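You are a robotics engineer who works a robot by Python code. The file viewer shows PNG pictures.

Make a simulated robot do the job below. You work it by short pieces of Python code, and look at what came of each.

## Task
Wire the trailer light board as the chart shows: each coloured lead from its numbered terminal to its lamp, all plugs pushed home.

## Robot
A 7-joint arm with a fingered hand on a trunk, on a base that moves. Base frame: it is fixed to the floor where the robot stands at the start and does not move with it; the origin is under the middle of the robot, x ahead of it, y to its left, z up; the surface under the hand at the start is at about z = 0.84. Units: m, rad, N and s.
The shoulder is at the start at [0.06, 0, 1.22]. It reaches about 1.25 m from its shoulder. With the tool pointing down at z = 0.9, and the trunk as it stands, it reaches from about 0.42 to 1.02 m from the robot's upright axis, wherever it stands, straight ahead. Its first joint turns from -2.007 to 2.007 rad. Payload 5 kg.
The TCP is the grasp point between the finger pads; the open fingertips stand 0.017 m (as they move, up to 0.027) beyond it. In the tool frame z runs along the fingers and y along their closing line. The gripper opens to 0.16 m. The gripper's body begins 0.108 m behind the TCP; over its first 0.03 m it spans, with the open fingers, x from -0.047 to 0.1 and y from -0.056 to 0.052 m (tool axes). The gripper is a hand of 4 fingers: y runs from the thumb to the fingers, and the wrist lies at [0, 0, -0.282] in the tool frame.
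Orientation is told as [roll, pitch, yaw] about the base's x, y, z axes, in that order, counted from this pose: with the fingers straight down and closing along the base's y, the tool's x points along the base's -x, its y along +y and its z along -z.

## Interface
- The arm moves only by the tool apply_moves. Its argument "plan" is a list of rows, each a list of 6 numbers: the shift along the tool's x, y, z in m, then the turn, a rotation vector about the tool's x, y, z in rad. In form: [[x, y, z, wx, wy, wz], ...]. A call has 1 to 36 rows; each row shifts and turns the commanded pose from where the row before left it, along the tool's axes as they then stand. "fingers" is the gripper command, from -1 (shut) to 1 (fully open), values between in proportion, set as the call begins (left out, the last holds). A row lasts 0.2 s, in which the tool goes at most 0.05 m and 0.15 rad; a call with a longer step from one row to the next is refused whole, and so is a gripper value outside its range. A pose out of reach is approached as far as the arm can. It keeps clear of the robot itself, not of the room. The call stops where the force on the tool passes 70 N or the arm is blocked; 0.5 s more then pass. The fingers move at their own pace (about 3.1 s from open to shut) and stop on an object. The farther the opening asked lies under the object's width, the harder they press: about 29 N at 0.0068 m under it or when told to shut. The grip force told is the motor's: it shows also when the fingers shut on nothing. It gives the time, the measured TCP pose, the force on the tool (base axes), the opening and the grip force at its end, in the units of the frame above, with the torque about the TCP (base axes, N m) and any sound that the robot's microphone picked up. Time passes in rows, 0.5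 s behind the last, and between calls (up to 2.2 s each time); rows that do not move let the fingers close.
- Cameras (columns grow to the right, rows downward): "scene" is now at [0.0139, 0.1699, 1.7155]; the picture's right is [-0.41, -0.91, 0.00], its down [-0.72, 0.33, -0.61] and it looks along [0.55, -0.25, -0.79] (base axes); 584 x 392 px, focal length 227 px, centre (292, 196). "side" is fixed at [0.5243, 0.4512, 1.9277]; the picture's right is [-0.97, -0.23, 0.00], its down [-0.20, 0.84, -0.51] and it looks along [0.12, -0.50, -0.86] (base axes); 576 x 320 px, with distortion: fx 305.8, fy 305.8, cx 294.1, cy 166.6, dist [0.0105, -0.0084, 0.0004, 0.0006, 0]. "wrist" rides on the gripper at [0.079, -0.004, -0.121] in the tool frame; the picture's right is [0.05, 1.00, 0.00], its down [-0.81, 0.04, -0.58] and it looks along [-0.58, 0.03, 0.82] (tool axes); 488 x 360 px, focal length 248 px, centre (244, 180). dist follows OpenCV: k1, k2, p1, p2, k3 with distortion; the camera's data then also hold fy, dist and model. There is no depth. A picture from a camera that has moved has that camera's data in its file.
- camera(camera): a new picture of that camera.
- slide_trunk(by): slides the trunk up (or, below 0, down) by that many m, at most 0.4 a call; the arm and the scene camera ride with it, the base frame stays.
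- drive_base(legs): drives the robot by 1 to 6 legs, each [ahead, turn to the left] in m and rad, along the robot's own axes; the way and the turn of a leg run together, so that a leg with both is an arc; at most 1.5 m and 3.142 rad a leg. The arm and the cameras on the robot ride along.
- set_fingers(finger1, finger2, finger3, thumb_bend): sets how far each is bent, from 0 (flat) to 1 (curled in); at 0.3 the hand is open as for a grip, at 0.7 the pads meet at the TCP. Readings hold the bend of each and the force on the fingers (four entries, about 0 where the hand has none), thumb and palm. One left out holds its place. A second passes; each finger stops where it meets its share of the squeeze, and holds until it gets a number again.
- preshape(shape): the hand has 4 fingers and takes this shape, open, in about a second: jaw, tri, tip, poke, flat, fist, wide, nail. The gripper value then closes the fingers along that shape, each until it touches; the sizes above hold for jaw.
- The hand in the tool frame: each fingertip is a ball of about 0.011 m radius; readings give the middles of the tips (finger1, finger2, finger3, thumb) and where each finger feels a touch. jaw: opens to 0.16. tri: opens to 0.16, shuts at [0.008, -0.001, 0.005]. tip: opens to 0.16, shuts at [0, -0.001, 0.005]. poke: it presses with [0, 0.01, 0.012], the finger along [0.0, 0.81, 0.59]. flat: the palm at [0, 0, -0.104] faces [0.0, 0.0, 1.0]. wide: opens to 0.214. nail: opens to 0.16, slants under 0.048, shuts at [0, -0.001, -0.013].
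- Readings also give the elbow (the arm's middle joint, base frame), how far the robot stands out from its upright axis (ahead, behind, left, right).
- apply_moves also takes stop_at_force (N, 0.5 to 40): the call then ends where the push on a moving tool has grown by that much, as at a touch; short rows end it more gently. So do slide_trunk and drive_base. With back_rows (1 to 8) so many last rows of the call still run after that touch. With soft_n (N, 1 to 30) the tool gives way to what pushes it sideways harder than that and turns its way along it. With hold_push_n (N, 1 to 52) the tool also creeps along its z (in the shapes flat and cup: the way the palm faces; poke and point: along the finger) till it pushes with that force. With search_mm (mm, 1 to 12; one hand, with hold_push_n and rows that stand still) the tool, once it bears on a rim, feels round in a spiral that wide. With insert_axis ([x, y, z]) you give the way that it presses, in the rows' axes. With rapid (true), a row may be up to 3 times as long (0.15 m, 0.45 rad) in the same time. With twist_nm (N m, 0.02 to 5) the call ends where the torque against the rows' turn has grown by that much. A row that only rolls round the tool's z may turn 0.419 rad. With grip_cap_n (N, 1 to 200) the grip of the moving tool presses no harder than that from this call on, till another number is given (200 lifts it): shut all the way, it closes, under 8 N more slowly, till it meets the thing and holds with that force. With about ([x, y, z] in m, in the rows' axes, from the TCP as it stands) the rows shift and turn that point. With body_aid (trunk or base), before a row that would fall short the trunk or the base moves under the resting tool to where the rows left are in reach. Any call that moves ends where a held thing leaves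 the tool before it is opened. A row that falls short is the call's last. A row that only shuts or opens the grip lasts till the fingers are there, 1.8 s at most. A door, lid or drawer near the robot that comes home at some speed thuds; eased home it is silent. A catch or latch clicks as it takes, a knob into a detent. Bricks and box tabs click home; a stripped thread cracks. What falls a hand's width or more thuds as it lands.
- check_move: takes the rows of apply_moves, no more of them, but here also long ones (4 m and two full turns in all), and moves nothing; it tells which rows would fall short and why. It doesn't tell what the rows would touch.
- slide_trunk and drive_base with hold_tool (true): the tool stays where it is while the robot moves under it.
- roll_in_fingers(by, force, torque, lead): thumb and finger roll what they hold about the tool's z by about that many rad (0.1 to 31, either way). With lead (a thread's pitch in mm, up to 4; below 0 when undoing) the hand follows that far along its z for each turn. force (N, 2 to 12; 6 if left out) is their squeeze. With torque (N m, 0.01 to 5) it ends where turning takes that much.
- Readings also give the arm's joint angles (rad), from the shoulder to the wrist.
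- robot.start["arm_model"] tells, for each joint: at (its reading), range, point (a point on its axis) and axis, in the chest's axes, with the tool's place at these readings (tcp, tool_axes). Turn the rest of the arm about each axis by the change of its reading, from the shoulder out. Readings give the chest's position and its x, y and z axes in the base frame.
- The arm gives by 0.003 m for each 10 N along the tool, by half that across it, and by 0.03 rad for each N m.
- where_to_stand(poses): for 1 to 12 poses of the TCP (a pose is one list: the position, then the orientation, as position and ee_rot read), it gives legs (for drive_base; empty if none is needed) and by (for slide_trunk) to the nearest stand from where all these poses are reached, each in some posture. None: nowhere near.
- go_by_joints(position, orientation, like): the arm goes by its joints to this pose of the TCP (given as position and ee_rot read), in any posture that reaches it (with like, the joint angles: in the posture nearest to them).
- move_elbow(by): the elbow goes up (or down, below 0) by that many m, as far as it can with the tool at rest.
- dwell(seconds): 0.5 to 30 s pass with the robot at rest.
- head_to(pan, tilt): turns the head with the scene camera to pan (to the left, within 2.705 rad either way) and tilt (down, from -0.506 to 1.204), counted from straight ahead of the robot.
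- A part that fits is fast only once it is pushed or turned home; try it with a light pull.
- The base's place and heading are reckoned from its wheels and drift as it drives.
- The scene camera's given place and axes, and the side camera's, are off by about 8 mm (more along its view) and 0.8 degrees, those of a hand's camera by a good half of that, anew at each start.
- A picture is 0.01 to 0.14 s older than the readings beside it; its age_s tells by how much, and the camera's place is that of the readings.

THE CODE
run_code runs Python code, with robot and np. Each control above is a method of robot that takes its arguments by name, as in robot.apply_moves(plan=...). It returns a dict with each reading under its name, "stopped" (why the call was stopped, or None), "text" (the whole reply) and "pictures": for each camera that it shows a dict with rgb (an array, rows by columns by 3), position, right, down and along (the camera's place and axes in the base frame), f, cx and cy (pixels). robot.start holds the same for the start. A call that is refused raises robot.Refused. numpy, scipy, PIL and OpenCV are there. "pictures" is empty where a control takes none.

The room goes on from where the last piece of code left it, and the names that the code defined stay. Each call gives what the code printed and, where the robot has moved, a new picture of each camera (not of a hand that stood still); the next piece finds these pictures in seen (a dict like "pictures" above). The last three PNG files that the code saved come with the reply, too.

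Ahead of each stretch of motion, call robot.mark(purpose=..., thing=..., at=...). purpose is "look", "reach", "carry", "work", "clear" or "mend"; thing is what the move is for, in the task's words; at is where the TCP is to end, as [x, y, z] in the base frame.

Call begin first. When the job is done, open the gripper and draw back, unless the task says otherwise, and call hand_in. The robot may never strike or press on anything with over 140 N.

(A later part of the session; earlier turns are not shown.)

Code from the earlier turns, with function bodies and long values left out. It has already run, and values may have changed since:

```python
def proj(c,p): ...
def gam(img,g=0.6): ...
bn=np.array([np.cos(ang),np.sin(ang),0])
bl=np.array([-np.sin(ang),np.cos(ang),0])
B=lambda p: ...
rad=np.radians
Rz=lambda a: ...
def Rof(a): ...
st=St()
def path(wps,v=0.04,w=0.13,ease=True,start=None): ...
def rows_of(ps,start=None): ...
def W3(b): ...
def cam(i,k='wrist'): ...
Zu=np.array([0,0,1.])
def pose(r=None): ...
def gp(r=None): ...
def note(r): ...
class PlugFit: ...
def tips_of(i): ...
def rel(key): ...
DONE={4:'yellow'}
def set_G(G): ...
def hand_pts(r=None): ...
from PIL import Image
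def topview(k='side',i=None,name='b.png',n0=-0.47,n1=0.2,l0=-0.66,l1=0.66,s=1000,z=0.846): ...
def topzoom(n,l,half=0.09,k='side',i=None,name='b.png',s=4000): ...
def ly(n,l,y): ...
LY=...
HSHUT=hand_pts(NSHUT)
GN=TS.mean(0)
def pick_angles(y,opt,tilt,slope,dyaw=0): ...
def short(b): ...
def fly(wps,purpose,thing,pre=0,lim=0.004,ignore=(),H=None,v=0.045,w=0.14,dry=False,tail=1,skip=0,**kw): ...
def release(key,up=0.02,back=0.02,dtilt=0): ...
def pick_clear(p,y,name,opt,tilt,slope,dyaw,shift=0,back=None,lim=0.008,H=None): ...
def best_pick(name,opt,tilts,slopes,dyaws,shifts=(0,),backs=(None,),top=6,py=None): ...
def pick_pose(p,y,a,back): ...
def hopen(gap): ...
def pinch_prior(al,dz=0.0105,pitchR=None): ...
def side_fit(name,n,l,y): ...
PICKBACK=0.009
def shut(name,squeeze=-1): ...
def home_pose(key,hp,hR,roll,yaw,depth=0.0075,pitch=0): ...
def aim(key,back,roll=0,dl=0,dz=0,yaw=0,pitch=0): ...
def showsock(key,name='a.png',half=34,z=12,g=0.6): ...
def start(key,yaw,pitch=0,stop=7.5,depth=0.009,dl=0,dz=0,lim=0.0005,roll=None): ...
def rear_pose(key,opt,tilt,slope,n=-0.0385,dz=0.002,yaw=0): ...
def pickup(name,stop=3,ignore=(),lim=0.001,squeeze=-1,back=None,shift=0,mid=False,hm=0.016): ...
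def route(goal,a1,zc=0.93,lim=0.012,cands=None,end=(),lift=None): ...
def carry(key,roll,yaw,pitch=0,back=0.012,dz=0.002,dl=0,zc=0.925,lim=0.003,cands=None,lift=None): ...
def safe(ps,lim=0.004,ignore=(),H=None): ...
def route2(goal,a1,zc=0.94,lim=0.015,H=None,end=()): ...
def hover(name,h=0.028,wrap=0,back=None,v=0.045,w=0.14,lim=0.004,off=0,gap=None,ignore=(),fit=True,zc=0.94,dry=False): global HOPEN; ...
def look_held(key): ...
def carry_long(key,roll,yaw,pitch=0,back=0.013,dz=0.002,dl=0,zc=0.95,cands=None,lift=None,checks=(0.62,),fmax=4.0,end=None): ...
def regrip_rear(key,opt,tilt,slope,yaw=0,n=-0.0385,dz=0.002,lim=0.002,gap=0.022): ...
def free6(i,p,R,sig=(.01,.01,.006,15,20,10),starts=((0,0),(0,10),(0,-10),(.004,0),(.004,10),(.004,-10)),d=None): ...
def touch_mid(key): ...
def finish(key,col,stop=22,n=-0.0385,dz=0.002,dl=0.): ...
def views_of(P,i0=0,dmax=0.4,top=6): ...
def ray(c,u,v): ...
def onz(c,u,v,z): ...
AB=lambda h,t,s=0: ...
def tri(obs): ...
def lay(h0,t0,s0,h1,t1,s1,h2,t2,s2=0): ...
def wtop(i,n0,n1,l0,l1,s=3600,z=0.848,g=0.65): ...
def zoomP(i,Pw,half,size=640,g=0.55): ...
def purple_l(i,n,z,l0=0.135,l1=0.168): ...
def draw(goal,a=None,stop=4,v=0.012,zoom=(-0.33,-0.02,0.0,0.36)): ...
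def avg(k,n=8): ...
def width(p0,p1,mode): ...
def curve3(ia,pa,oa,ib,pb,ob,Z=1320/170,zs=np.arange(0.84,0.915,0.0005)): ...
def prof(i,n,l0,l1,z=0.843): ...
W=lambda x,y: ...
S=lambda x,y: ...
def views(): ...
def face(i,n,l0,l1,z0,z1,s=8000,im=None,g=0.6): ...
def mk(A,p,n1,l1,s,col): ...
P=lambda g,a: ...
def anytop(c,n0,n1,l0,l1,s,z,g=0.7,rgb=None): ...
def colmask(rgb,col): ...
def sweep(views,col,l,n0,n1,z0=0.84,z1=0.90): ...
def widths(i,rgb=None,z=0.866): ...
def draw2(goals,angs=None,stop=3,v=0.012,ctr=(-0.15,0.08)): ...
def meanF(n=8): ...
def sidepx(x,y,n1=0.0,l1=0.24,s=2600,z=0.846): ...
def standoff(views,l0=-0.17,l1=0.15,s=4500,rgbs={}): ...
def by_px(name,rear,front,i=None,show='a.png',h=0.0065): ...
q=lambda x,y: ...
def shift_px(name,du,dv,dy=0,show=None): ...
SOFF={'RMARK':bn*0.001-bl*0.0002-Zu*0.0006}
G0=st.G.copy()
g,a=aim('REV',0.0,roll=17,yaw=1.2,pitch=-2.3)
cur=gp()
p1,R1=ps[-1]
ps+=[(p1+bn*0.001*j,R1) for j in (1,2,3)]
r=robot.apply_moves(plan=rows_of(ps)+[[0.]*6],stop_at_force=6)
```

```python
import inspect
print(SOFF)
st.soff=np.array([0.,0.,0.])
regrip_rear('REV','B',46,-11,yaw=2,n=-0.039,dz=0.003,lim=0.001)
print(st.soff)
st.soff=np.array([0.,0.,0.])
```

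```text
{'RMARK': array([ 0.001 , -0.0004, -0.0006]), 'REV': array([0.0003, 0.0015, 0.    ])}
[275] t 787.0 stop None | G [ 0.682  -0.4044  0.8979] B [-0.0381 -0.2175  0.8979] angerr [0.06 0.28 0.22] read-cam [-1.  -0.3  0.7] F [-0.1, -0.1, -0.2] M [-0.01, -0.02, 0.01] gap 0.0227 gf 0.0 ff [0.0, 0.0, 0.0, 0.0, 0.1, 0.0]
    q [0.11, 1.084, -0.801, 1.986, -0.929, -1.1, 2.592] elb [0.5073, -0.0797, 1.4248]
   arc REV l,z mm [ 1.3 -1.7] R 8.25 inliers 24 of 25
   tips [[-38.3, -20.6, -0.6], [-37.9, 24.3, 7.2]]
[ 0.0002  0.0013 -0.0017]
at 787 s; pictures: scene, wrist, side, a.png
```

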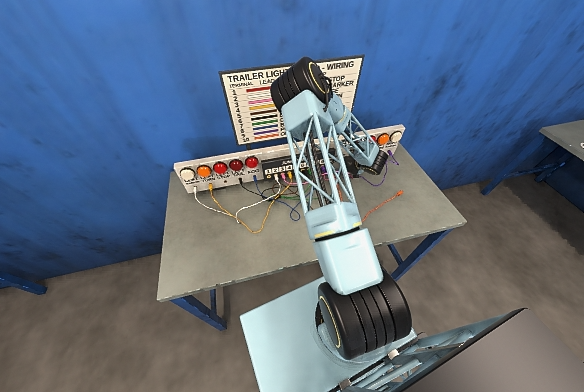

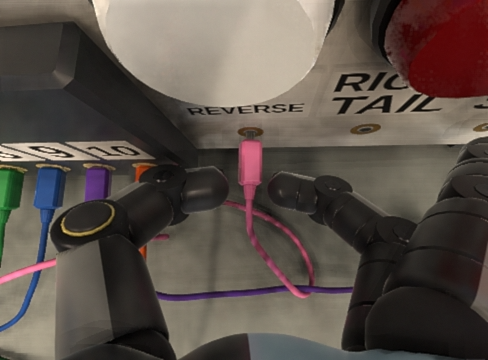

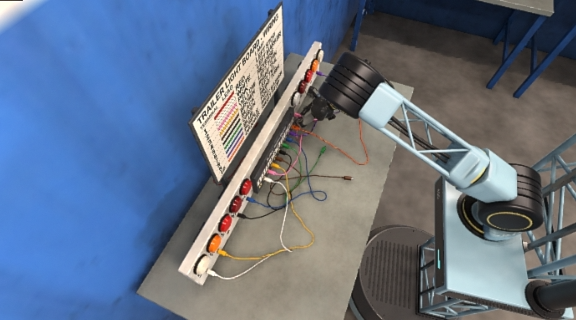

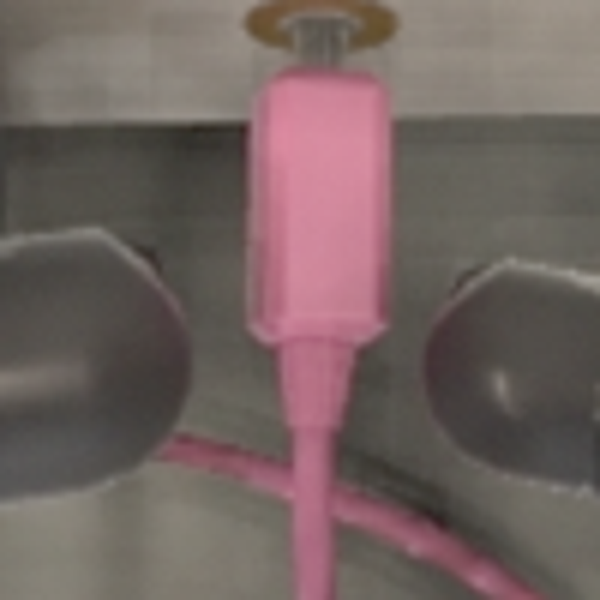

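```python
st.soff=np.array([0.,0.,0.])
finish('REV','pink',n=-0.039,dz=0.003)
```

```text
trim mm [-0.9 -2.1 -0.3]
   squeeze 23.4 [0.05, 0.74, 0.06, 0.59]
[276] t 789.1 stop None | G [ 0.68   -0.4059  0.8972] B [-0.0398 -0.2193  0.8972] angerr [0.08 0.3  0.08] read-cam [-1.   0.2  1.7] F [-2.2, -0.6, -0.3] M [0.0, -0.02, -0.02] gap 0.1308 gf 18.8 ff [0.0, 18.4, 0.0, 0.0, 18.2, 0.0]
    q [0.113, 1.084, -0.801, 1.986, -0.929, -1.101, 2.588] elb [0.5088, -0.0823, 1.4237]
    ['mean force: [-0.71, -0.37, -0.05]', 'touch: [-, [0.0037, 0.0051, -0.0038], -, [0.0002, -0.0082, -0.0035]]']
   pinch at [-32.4   1.2  -1.4] centring [-1.   1.5]
[277] t 791.4 stop stopped in row 9: the force on the tool changed by as much as was asked; the commanded pose now lies on the row's line, as far along as the tool got | G [ 0.6882 -0.4083  0.8991] B [-0.0313 -0.2203  0.8991] angerr [-0.17 -0.03  0.08] read-cam [-3.2 -0.  -0.1] F [-3.7, 1.7, 1.2] M [0.0, -0.09, -0.02] gap 0.1313 gf 21.5 ff [0.0, 20.7, 0.1, 0.0, 22.0, 0.1]
    q [0.115, 1.089, -0.801, 1.97, -0.925, -1.098, 2.594] elb [0.5088, -0.0822, 1.4233]
    ['touch: [-, [0.0015, 0.0055, -0.0049], -, [0.0021, -0.0075, -0.0053]]', 'heard: snap', "stopped in row 9: the force on the tool changed by as much as was asked; the commanded pose now lies on the row's line, as far along as the tool got"]
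   moved n,l,z mm [ 8.5 -1.   1.9] SNAP
[278] t 792.3 stop None | G [ 0.6859 -0.4089  0.8989] B [-0.0335 -0.2213  0.8989] angerr [-0.09  0.01  0.08] read-cam [-1.4  2.4  0.5] F [2.3, -1.1, 1.4] M [0.01, 0.01, -0.04] gap 0.131 gf 17.7 ff [0.1, 18.6, 0.0, 0.0, 17.3, 0.0]
    q [0.113, 1.087, -0.799, 1.976, -0.923, -1.098, 2.592] elb [0.5096, -0.0825, 1.4257]
    ['mean force: [2.16, -0.56, 2.0]', 'touch: [-, [0.0041, 0.0054, -0.0032], -, [0.0026, -0.0078, -0.0047]]']
   pull N 2.5 hand came back mm 2.2
at 792 s; pictures: scene, wrist, side, a.png
```

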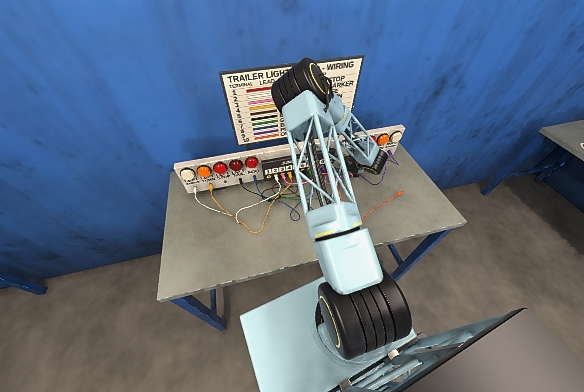

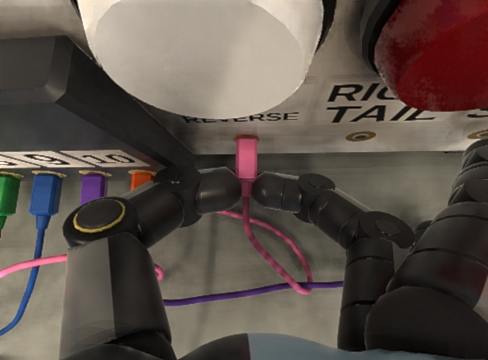

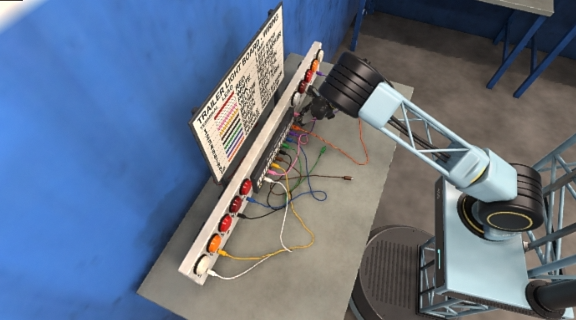

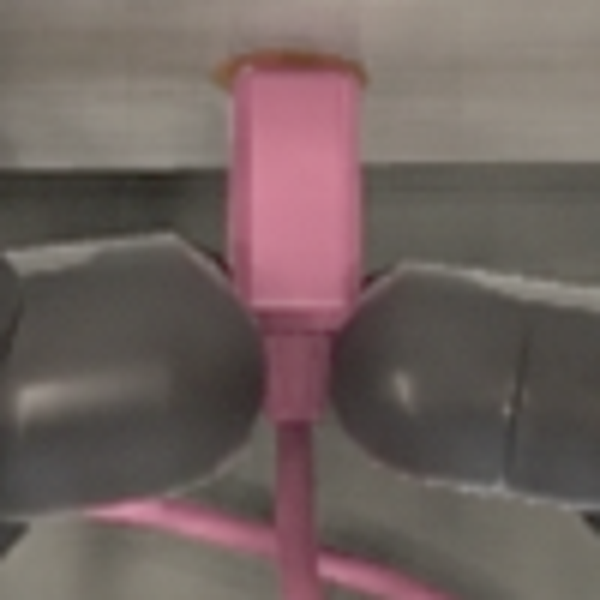

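```python
release('REV'); HOPEN=hand_pts()
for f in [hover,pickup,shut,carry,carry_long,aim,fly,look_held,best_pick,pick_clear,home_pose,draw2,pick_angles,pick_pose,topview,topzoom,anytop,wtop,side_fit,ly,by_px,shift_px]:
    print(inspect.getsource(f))
```

```text
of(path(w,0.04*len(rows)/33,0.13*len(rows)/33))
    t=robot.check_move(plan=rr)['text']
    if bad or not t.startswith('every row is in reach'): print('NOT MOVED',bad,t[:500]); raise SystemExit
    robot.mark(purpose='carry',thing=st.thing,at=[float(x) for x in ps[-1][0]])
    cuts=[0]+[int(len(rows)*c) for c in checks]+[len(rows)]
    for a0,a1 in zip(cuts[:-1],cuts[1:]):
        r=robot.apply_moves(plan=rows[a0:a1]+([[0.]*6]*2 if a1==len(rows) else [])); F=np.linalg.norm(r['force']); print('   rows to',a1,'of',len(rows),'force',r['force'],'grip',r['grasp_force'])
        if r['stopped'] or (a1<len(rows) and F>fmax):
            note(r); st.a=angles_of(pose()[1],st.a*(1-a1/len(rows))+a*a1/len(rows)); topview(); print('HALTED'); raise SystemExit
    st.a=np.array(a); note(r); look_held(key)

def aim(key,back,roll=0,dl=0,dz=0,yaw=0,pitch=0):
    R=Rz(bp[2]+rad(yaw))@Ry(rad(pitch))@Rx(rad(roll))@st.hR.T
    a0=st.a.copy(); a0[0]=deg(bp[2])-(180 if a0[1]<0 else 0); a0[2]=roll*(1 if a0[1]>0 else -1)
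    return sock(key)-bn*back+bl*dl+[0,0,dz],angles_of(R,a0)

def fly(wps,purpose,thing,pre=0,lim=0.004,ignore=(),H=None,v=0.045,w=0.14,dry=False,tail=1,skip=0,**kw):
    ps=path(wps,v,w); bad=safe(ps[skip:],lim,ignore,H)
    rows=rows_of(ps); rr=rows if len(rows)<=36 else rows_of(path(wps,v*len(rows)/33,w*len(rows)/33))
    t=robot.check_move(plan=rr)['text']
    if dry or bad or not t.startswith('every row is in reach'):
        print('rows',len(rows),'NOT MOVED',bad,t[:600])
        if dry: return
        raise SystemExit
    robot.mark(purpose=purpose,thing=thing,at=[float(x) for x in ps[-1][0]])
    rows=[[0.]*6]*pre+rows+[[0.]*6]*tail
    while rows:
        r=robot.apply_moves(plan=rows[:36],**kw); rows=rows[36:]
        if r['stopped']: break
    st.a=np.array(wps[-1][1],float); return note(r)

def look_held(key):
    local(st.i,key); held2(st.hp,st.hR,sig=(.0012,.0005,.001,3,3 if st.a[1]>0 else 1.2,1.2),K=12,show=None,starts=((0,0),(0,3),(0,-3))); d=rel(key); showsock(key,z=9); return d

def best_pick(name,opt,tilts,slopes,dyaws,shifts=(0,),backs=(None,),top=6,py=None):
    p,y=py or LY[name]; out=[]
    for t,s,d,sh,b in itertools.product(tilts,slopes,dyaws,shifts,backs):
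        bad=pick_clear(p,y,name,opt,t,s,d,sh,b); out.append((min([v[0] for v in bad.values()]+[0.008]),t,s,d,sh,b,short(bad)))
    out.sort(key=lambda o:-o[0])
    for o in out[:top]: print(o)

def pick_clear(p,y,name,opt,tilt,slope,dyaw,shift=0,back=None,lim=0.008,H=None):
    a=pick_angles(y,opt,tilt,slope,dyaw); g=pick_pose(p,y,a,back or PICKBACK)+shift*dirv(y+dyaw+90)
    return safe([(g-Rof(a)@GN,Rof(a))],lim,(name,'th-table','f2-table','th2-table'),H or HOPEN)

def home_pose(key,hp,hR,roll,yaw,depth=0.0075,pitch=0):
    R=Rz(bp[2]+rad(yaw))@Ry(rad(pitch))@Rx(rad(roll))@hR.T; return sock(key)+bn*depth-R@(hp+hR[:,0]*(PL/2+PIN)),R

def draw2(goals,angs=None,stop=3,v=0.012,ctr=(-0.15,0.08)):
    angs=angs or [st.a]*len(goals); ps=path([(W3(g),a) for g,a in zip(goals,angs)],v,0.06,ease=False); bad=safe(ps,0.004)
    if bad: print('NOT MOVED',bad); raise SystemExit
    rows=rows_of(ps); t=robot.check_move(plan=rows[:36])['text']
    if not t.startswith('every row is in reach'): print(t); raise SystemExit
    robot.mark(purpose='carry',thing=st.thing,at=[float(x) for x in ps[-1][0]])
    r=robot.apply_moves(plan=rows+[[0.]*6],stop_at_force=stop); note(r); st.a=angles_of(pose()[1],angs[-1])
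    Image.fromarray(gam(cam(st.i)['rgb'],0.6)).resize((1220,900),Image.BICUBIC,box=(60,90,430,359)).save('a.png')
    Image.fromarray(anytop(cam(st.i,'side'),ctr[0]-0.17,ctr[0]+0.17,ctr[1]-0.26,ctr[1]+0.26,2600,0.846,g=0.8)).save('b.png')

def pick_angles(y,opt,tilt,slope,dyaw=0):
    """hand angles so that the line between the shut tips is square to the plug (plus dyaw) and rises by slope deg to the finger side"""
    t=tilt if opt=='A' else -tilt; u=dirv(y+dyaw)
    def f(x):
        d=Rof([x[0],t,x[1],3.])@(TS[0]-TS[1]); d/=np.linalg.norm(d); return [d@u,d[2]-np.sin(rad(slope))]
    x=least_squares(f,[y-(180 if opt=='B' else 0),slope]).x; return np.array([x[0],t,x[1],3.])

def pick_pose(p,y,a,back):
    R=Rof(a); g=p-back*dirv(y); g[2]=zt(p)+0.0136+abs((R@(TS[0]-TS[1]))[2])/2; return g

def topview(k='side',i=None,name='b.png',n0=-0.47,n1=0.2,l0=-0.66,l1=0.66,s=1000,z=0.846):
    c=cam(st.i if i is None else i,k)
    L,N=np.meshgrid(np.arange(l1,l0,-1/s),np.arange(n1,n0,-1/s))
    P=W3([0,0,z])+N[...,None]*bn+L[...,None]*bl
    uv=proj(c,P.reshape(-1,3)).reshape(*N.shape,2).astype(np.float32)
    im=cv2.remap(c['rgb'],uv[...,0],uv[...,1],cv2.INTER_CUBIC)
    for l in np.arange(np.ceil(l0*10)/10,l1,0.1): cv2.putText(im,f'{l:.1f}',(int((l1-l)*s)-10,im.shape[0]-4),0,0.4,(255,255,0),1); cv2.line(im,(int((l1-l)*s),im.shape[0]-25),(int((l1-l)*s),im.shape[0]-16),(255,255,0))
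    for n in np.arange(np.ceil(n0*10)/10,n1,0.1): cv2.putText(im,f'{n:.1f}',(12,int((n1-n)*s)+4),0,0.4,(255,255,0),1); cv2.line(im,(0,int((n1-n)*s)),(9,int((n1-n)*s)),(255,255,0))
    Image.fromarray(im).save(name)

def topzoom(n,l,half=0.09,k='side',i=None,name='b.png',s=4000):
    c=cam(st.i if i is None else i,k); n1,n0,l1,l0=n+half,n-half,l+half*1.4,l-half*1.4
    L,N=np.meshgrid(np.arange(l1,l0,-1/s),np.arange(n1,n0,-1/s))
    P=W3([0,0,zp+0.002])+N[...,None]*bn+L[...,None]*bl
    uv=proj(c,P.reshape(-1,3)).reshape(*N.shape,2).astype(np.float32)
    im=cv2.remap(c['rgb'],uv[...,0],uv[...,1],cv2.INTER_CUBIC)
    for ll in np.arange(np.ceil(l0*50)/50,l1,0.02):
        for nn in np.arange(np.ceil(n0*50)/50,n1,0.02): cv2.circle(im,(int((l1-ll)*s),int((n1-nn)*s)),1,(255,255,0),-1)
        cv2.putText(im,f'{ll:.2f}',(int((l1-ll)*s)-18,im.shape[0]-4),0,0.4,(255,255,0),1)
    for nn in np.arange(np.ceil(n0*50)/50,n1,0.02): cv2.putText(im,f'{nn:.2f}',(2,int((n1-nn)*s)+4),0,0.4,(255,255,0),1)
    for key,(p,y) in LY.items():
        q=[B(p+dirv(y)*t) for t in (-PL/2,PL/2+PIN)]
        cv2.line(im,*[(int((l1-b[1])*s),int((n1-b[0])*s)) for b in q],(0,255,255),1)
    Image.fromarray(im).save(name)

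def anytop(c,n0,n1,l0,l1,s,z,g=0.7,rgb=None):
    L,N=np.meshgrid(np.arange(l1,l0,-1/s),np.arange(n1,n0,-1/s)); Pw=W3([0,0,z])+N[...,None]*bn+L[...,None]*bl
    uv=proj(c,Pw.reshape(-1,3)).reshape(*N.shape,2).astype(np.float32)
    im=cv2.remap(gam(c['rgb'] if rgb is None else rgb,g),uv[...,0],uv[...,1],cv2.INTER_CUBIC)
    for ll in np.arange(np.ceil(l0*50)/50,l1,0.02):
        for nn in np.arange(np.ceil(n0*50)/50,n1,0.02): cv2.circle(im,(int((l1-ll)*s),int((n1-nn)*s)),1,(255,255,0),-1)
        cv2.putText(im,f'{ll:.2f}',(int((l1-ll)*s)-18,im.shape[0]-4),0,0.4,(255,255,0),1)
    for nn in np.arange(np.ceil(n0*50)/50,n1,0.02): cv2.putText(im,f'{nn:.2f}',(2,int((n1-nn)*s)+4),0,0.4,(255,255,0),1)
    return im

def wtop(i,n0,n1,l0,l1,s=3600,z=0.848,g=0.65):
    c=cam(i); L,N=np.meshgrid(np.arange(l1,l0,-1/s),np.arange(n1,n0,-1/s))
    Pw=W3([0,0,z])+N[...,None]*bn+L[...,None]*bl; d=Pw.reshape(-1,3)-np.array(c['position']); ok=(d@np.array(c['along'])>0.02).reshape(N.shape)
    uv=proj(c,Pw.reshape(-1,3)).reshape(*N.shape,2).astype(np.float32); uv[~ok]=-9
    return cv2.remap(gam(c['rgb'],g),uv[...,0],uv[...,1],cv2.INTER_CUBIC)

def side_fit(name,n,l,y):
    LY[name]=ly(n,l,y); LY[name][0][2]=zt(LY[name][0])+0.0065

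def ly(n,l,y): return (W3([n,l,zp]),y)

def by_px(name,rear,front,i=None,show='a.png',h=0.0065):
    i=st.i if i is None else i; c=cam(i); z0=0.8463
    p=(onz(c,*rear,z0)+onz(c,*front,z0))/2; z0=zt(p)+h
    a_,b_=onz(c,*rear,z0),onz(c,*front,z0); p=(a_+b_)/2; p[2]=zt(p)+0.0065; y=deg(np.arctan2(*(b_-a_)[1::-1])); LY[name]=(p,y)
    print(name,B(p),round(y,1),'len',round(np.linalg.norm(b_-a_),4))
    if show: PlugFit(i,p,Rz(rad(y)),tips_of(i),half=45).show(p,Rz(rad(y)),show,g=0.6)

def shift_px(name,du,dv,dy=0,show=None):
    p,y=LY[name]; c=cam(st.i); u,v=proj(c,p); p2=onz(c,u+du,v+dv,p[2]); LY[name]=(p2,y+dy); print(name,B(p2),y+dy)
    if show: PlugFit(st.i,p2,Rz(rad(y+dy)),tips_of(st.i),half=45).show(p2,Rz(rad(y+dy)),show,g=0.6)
at 795 s; pictures: scene, wrist, side
```

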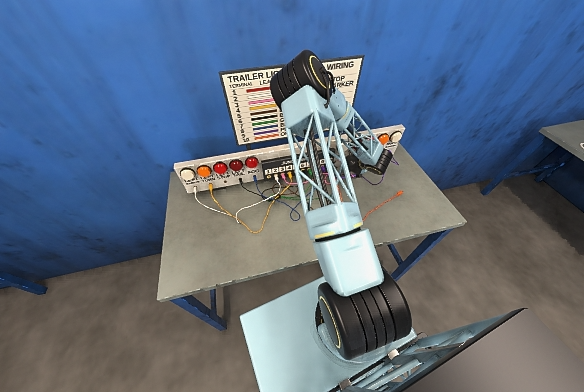

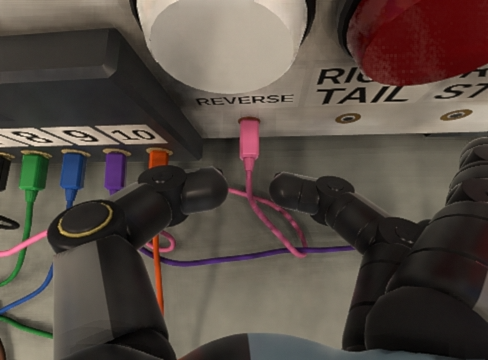

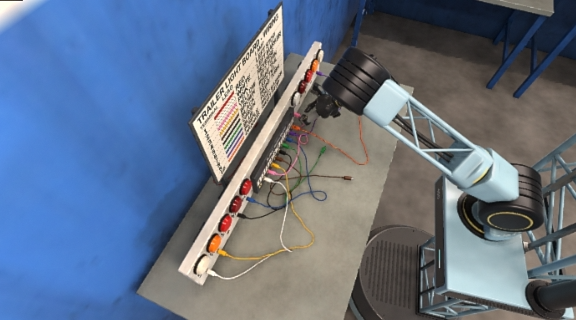

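```python
cs=avg('side',8)
print(type(cs))
im=anytop(cs if isinstance(cs,dict) else cam(st.i,'side'),-0.44,0.02,-0.56,0.36,1700,0.846,g=0.75,rgb=None if isinstance(cs,dict) else cs)
Image.fromarray(im).save('b.png')
print({k:(B(v[0]).round(3),round(v[1])) for k,v in LY.items()})
```

```text
<class 'numpy.ndarray'>
{'orange2': (array([-0.246, -0.442,  0.847]), -75)}
at 795 s; pictures: b.png
```

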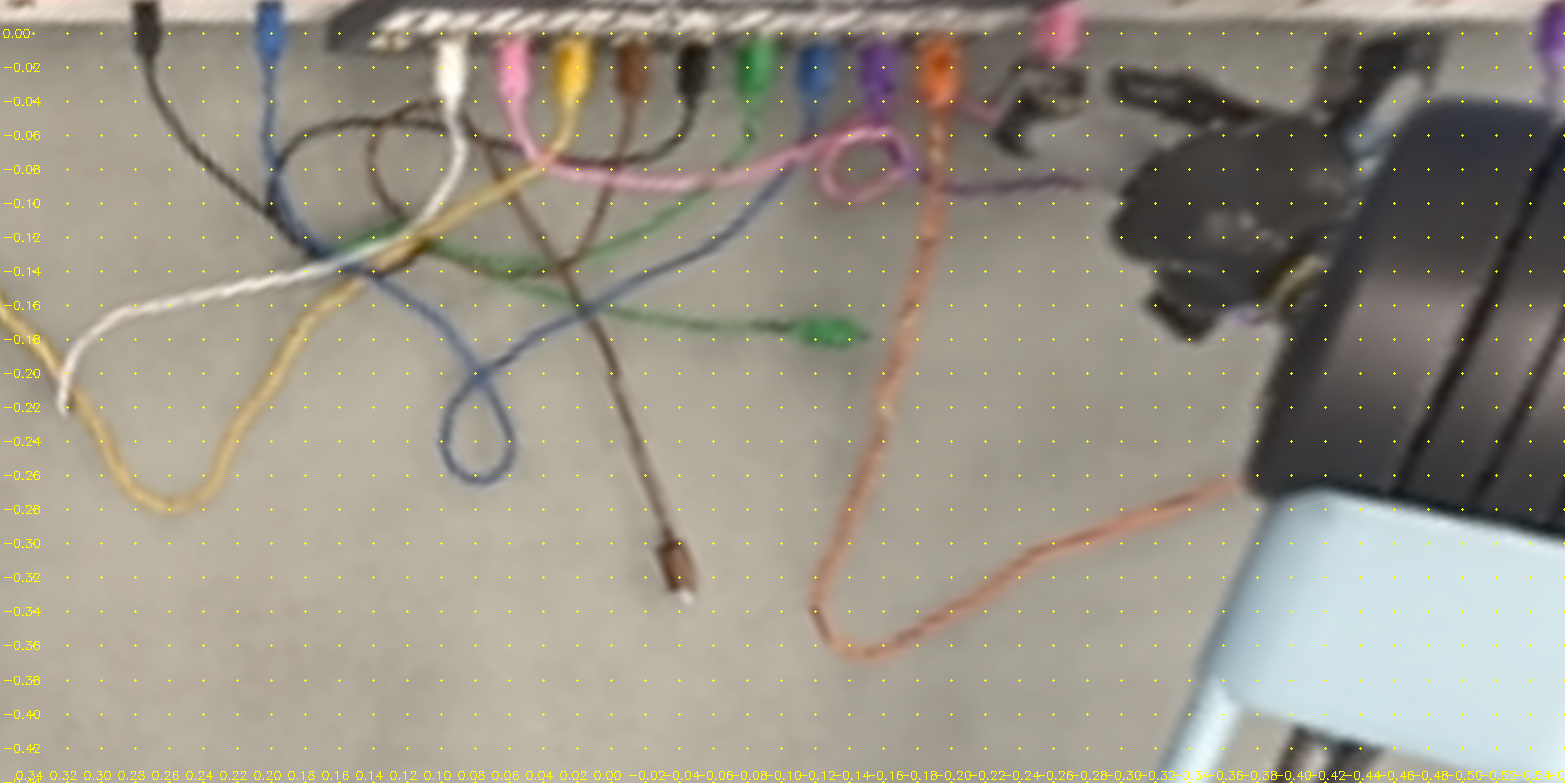

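```python
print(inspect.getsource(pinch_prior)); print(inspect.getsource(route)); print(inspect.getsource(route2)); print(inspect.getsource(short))
print(type(HSHUT), HSHUT.keys())
def simhold(opt,tilt,slope,al=0.009):
    a=pick_angles(0,opt,tilt,slope); Rt=Rof(a); return pinch_prior(al,0.0103,Rt.T@np.eye(3))
D0=dict(DONE)
def test(key,opt,extra,rolls,yaws,pt=36,psl=7):
    for k in extra: DONE[k]='x'
    st.soff=np.zeros(3)
    try:
        hp,hR=simhold(opt,pt,psl)
        for ro in rolls:
            for ya in yaws:
                b=safe([home_pose(key,hp,hR,ro,ya,depth=0.003)],0.008,(),HSHUT); print(key,opt,'start roll',ro,'yaw',ya,short(b))
        for t,s,ya in [(46,2,2),(46,8,2),(42,16,1.5),(40,24,1.5),(46,-6,0)]:
            ya=ya if opt=='A' else -ya
            out=[]
            for n,H in [(-0.0385,hopen(0.022)),(-0.029,HSHUT)]:
                g,a=rear_pose(key,opt,t,s,n=n,yaw=ya,dz=0.003); out.append(short(safe([(g-Rof(a)@GN,Rof(a))],0.008,(),H)))
            print(key,opt,'rear',t,s,ya,out)
    finally:
        DONE.clear(); DONE.update(D0)
test('RTAIL','A',['RSTOP'],[-4,0,6,12],[4])
test('RTURN','A',['RSTOP','RTAIL'],[-4,0,6,12],[4])
```

```text
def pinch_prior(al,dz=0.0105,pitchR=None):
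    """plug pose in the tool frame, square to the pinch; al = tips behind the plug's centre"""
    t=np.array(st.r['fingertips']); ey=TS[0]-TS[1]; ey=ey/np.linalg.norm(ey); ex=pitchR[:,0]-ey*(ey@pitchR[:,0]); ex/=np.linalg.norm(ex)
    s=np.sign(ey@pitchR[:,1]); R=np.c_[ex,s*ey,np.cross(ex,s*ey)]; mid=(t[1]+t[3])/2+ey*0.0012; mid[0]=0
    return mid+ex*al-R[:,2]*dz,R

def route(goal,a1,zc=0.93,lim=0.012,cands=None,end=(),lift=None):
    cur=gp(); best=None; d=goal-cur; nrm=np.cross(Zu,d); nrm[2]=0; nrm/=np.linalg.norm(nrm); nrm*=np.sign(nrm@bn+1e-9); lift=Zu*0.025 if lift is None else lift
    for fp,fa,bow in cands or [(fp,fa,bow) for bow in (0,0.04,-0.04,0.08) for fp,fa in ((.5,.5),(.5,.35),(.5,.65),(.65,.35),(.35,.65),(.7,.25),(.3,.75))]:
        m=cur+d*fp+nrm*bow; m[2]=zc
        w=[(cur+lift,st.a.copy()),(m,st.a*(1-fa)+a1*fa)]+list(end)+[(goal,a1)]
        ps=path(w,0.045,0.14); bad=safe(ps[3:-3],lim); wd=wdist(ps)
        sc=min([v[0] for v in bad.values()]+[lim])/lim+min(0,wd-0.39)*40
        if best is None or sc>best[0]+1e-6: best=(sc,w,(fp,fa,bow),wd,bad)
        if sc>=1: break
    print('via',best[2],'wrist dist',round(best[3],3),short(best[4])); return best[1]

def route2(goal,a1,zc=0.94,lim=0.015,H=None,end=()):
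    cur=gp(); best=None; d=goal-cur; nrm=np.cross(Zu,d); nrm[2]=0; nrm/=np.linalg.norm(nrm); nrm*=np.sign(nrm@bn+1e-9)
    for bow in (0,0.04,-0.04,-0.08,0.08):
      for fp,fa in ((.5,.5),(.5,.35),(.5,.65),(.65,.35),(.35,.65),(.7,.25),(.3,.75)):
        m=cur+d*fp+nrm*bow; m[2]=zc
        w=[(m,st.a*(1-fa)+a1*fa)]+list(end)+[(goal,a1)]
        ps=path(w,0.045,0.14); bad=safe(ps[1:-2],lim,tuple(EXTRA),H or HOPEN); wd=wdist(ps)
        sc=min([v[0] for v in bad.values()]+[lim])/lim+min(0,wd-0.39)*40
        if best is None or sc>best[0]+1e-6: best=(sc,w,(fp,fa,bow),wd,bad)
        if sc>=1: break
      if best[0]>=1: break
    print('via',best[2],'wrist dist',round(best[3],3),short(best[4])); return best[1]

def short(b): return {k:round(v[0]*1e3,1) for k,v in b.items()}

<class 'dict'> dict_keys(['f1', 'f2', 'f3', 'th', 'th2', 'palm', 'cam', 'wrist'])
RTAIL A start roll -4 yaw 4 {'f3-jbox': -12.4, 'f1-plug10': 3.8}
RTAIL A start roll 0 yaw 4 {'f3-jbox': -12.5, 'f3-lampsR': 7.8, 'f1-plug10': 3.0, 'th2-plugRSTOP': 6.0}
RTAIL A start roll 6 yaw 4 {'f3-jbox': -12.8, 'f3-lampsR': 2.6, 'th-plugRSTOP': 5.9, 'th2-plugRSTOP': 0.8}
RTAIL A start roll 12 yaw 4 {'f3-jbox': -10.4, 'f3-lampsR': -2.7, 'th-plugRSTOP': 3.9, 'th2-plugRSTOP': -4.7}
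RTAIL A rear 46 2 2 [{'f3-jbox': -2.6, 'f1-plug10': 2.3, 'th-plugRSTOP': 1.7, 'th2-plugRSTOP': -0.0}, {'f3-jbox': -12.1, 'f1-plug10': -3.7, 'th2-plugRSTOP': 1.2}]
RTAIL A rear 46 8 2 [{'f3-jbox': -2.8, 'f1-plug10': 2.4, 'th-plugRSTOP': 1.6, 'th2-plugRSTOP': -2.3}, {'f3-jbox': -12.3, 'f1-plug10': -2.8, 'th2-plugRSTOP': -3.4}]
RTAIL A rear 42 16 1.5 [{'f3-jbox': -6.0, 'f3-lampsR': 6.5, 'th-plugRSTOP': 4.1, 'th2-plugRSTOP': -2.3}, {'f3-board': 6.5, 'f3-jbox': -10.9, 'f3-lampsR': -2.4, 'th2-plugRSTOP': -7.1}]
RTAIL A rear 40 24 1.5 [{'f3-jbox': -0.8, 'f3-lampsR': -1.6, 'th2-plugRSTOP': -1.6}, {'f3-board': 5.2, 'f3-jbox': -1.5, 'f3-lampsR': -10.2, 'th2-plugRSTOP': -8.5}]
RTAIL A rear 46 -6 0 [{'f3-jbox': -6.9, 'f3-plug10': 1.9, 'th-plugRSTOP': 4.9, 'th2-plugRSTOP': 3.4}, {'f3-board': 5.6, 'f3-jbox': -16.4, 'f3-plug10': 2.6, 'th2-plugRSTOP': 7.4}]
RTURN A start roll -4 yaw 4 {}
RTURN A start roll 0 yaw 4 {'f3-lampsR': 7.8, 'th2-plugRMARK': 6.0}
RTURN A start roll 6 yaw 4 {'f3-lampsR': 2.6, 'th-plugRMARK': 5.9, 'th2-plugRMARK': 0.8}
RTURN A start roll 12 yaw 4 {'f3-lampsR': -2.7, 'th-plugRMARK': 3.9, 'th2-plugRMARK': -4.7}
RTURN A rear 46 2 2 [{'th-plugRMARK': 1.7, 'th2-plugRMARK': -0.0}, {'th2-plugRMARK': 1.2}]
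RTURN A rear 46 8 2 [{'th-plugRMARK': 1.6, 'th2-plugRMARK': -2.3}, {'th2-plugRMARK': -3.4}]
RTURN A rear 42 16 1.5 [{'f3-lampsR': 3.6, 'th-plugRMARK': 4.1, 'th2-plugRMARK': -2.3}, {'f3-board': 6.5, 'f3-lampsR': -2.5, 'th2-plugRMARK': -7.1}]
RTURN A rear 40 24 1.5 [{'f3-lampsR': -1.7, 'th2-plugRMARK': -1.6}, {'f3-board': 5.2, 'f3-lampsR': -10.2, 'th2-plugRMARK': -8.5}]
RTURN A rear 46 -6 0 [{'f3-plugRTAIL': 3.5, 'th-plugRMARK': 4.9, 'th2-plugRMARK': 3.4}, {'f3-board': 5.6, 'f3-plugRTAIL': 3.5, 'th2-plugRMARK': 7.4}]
at 795 s; pictures: none, as the robot has not moved
```

```python
test('RTAIL','B',[],[-2],[-3])
test('RTAIL','B',['RSTOP'],[4,0,-4],[-4])
test('RSTOP','B',['RTAIL'],[2,-2],[-3])
test('RTURN','B',['RSTOP','RTAIL'],[4,0,-4],[-4])
```

```text
RTAIL B start roll -2 yaw -3 {'f1-board': 7.7, 'f1-lampsR': 4.9, 'th2-plugREV': 4.3}
RTAIL B rear 46 2 -2 [{'th-plugREV': 1.7, 'th2-plugREV': -0.1}, {'th2-plugREV': 1.1}]
RTAIL B rear 46 8 -2 [{'th-plugREV': 1.4, 'th2-plugREV': -2.5}, {'th2-plugREV': -3.4}]
RTAIL B rear 42 16 -1.5 [{'f1-lampsR': 2.5, 'th-plugREV': 3.8, 'th2-plugREV': -2.6}, {'f1-board': 7.0, 'f1-lampsR': -2.3, 'cam-lampsR': 4.7, 'th2-plugREV': -6.9}]
RTAIL B rear 40 24 -1.5 [{'f1-lampsR': -1.6, 'cam-lampsR': 3.4, 'th2-plugREV': -1.9}, {'f1-board': 5.7, 'f1-lampsR': -9.8, 'cam-lampsR': -6.0, 'th2-plugREV': -8.3}]
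RTAIL B rear 46 -6 0 [{'th-plugREV': 5.0, 'th2-plugREV': 3.5}, {'f1-board': 6.3, 'th2-plugREV': 7.1}]
RTAIL B start roll 4 yaw -4 {}
RTAIL B start roll 0 yaw -4 {'f1-lampsR': 7.7, 'th2-plugREV': 5.6}
RTAIL B start roll -4 yaw -4 {'f1-lampsR': 3.8, 'th-plugREV': 6.6, 'th2-plugREV': 2.1}
RTAIL B rear 46 2 -2 [{'th-plugREV': 1.7, 'th2-plugREV': -0.1}, {'th2-plugREV': 1.1}]
RTAIL B rear 46 8 -2 [{'th-plugREV': 1.4, 'th2-plugREV': -2.5}, {'th2-plugREV': -3.4}]
RTAIL B rear 42 16 -1.5 [{'f1-lampsR': 2.5, 'th-plugREV': 3.8, 'th2-plugREV': -2.6}, {'f1-board': 7.0, 'f1-lampsR': -2.3, 'cam-lampsR': 4.7, 'th2-plugREV': -6.9}]
RTAIL B rear 40 24 -1.5 [{'f1-lampsR': -1.6, 'cam-lampsR': 3.4, 'th2-plugREV': -1.9}, {'f1-board': 5.7, 'f1-lampsR': -9.8, 'cam-lampsR': -6.0, 'th2-plugREV': -8.3}]
RTAIL B rear 46 -6 0 [{'th-plugREV': 5.0, 'th2-plugREV': 3.5}, {'f1-board': 6.3, 'th2-plugREV': 7.1}]
RSTOP B start roll 2 yaw -3 {'f1-board': 7.8, 'f1-lampsR': 7.4, 'th2-plugRTAIL': 7.8}
RSTOP B start roll -2 yaw -3 {'f1-board': 7.7, 'f1-lampsR': 4.9, 'th2-plugRTAIL': 4.3}
RSTOP B rear 46 2 -2 [{'th-plugRTAIL': 1.7, 'th2-plugRTAIL': -0.1}, {'th2-plugRTAIL': 1.1}]
RSTOP B rear 46 8 -2 [{'th-plugRTAIL': 1.4, 'th2-plugRTAIL': -2.5}, {'th2-plugRTAIL': -3.4}]
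RSTOP B rear 42 16 -1.5 [{'f1-lampsR': 2.4, 'th-plugRTAIL': 3.8, 'th2-plugRTAIL': -2.6}, {'f1-board': 7.0, 'f1-lampsR': -2.2, 'cam-lampsR': 4.7, 'th2-plugRTAIL': -6.9}]
RSTOP B rear 40 24 -1.5 [{'f1-lampsR': -1.5, 'cam-lampsR': 3.4, 'th2-plugRTAIL': -1.9}, {'f1-board': 5.7, 'f1-lampsR': -9.8, 'cam-lampsR': -6.0, 'th2-plugRTAIL': -8.3}]
RSTOP B rear 46 -6 0 [{'f1-plugRMARK': 4.0, 'th-plugRTAIL': 5.0, 'th2-plugRTAIL': 3.5}, {'f1-board': 6.3, 'f1-plugRMARK': 4.4, 'th2-plugRTAIL': 7.1}]
RTURN B start roll 4 yaw -4 {}
RTURN B start roll 0 yaw -4 {'f1-lampsR': 7.7, 'th2-plugRSTOP': 5.6}
RTURN B start roll -4 yaw -4 {'f1-lampsR': 3.9, 'th-plugRSTOP': 6.6, 'th2-plugRSTOP': 2.1}
RTURN B rear 46 2 -2 [{'th-plugRSTOP': 1.7, 'th2-plugRSTOP': -0.1}, {'th2-plugRSTOP': 1.1}]
RTURN B rear 46 8 -2 [{'th-plugRSTOP': 1.4, 'th2-plugRSTOP': -2.5}, {'th2-plugRSTOP': -3.4}]
RTURN B rear 42 16 -1.5 [{'f1-lampsR': 6.4, 'th-plugRSTOP': 3.8, 'th2-plugRSTOP': -2.6}, {'f1-board': 7.0, 'f1-lampsR': -2.2, 'cam-lampsR': 4.7, 'th2-plugRSTOP': -6.9}]
RTURN B rear 40 24 -1.5 [{'f1-lampsR': -1.5, 'cam-lampsR': 3.4, 'th2-plugRSTOP': -1.9}, {'f1-board': 5.7, 'f1-lampsR': -9.8, 'cam-lampsR': -6.0, 'th2-plugRSTOP': -8.3}]
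RTURN B rear 46 -6 0 [{'th-plugRSTOP': 5.0, 'th2-plugRSTOP': 3.5}, {'th2-plugRSTOP': 7.1}]
at 795 s; pictures: none, as the robot has not moved
```

```python
print(st.i)
P0=W3([-0.11,0.11,0.85])
for i in range(225,st.i+1):
    try: c=cam(i)
    except Exception as e: continue
    if c is None: continue
    d=P0-np.array(c['position']); 
    if d@np.array(c['along'])<0.03: continue
    u,v=proj(c,P0)
    if 10<u<478 and 10<v<330: print(i,round(u),round(v),round(np.linalg.norm(d),3))
```

```text
279
225 82 197 0.302
226 74 242 0.408
227 94 303 0.486
231 162 287 0.271
233 152 249 0.299
234 122 242 0.435
at 795 s; pictures: none, as the robot has not moved
```

```python
cs=avg('side',10); sc=avg('scene',10)
a=anytop(cam(st.i,'side'),-0.22,-0.02,-0.08,0.24,3600,0.85,g=0.75,rgb=cs)
Image.fromarray(a).save('a.png')
b=anytop(cam(st.i,'scene'),-0.22,-0.02,-0.08,0.24,3600,0.85,g=0.75,rgb=sc)
Image.fromarray(b).save('b.png')
Image.fromarray(wtop(233,-0.22,-0.02,-0.08,0.24)).save('c.png')
```

```text
at 795 s; pictures: a.png, b.png, c.png
```

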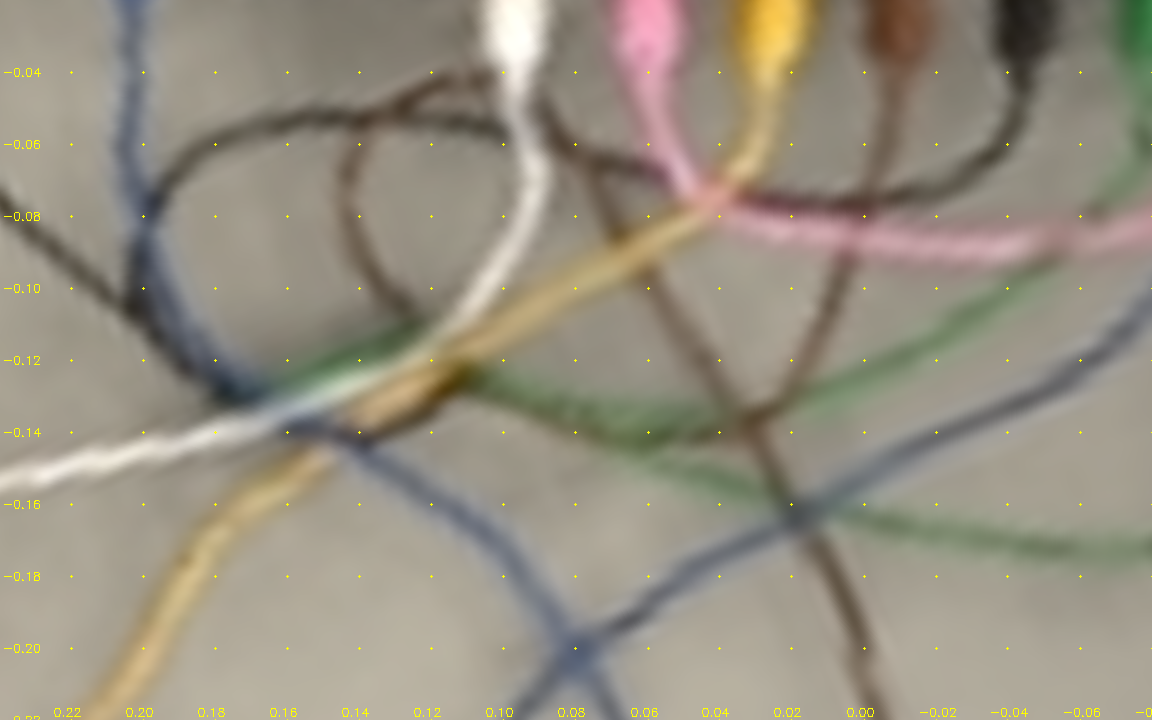

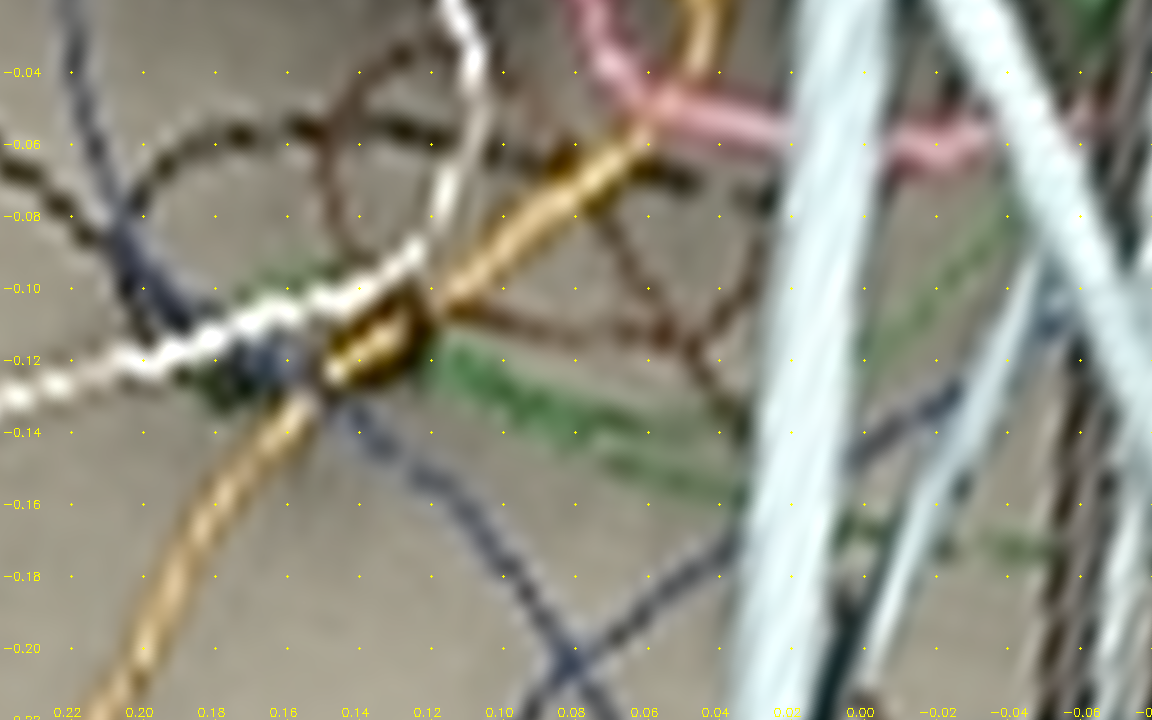

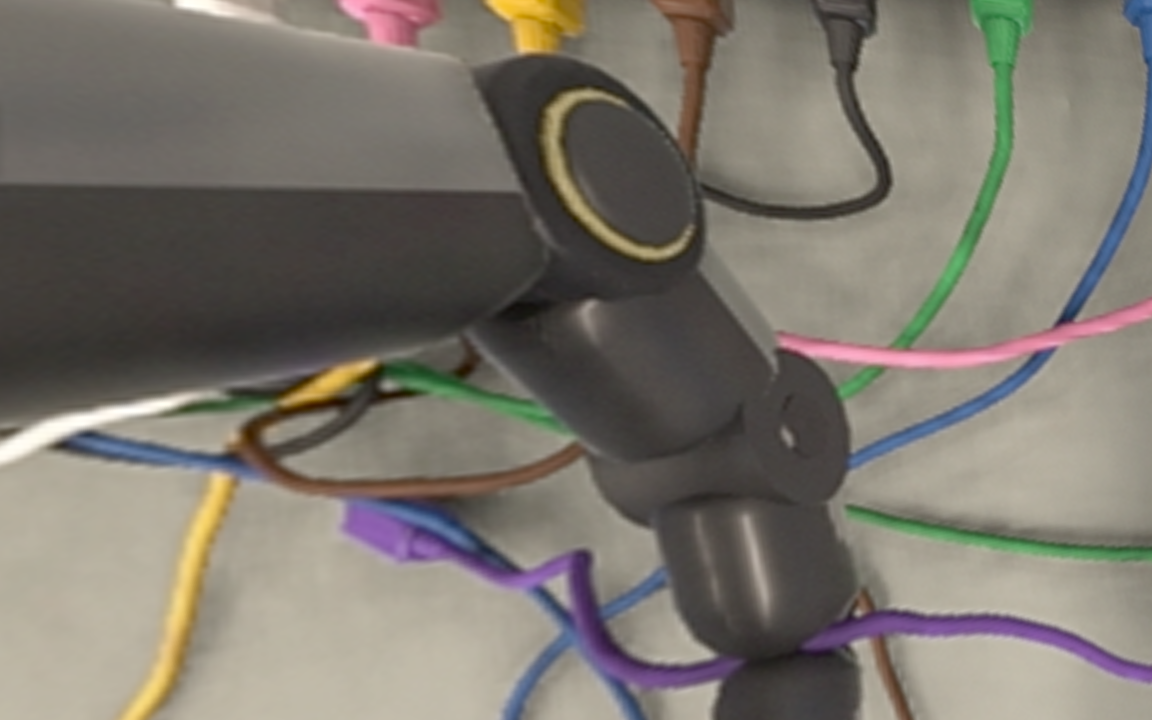

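```python
side_fit('green1',-0.177,-0.127,-104)
side_fit('brown1',-0.314,-0.038,-172)
print(LY['green1'])
best_pick('green1','B',[34,38],[6,9],[0,10],top=4)
st.thing='green lead'; st.pick=dict(opt='B',tilt=36,slope=7,dyaw=5)
hover('green1',h=0.03,gap=0.021,fit=False,zc=0.95,dry=True)
a=pick_angles(-104,**st.pick); g=pick_pose(*LY['green1'],a,PICKBACK)
print(a,robot.check_move(plan=rows_of(path([(g+Zu*0.05,a),(g,a)],0.045,0.14)))['text'])
```

```text
(array([ 0.5606, -0.2915,  0.8461]), -104)
(0.008, 34, 6, 0, 0, None, {})
(0.008, 34, 6, 10, 0, None, {})
(0.008, 34, 9, 0, 0, None, {})
(0.008, 34, 9, 10, 0, None, {})
tool yaw -189.0 -> -280.0
via (0.5, 0.5, 0) wrist dist 0.5 {}
rows 14 NOT MOVED {} every row is in reach
fingertips at the last pose, as now bent (base frame): [[0.438, -0.281, 0.928], [0.537, -0.278, 0.889], [0.441, -0.232, 0.893], [0.583, -0.286, 0.882]]
[-279.7238  -36.        7.9894    3.    ] every row is in reach
fingertips at the last pose, as now bent (base frame): [[0.438, -0.28, 0.898], [0.537, -0.278, 0.859], [0.441, -0.232, 0.863], [0.584, -0.286, 0.852]]
at 795 s; pictures: scene, wrist, side
```

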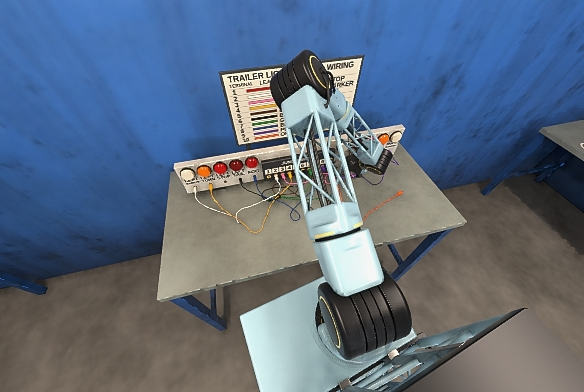

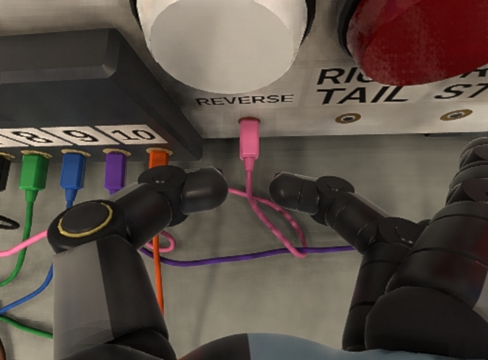

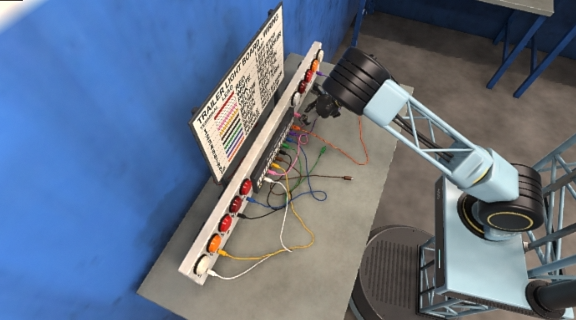

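```python
hover('green1',h=0.03,gap=0.021,fit=False,zc=0.95)
p,y=LY['green1']; PlugFit(st.i,p,Rz(rad(y)),tips_of(st.i),half=45).show(p,Rz(rad(y)),'a.png',g=0.6)
```

```text
tool yaw -189.0 -> -280.0
via (0.5, 0.5, 0) wrist dist 0.5 {}
[280] t 797.9 stop None | G [ 0.5614 -0.2846  0.8843] B [-0.1774 -0.12    0.8843] angerr [0.13 0.37 0.14] read-cam [-0.1 -0.5  1.3] F [0.2, 0.3, 0.0] M [0.0, 0.0, 0.02] gap 0.0223 gf 0.1 ff [0.0, 0.0, 0.1, 0.1, 0.0, 0.0]
    q [-0.511, 1.182, -0.969, 1.984, 0.501, 0.552, 2.693] elb [0.4865, 0.2026, 1.3858]
    ['mean force: [0.18, 0.35, 0.03]']
at 798 s; pictures: scene, wrist, side, a.png
```

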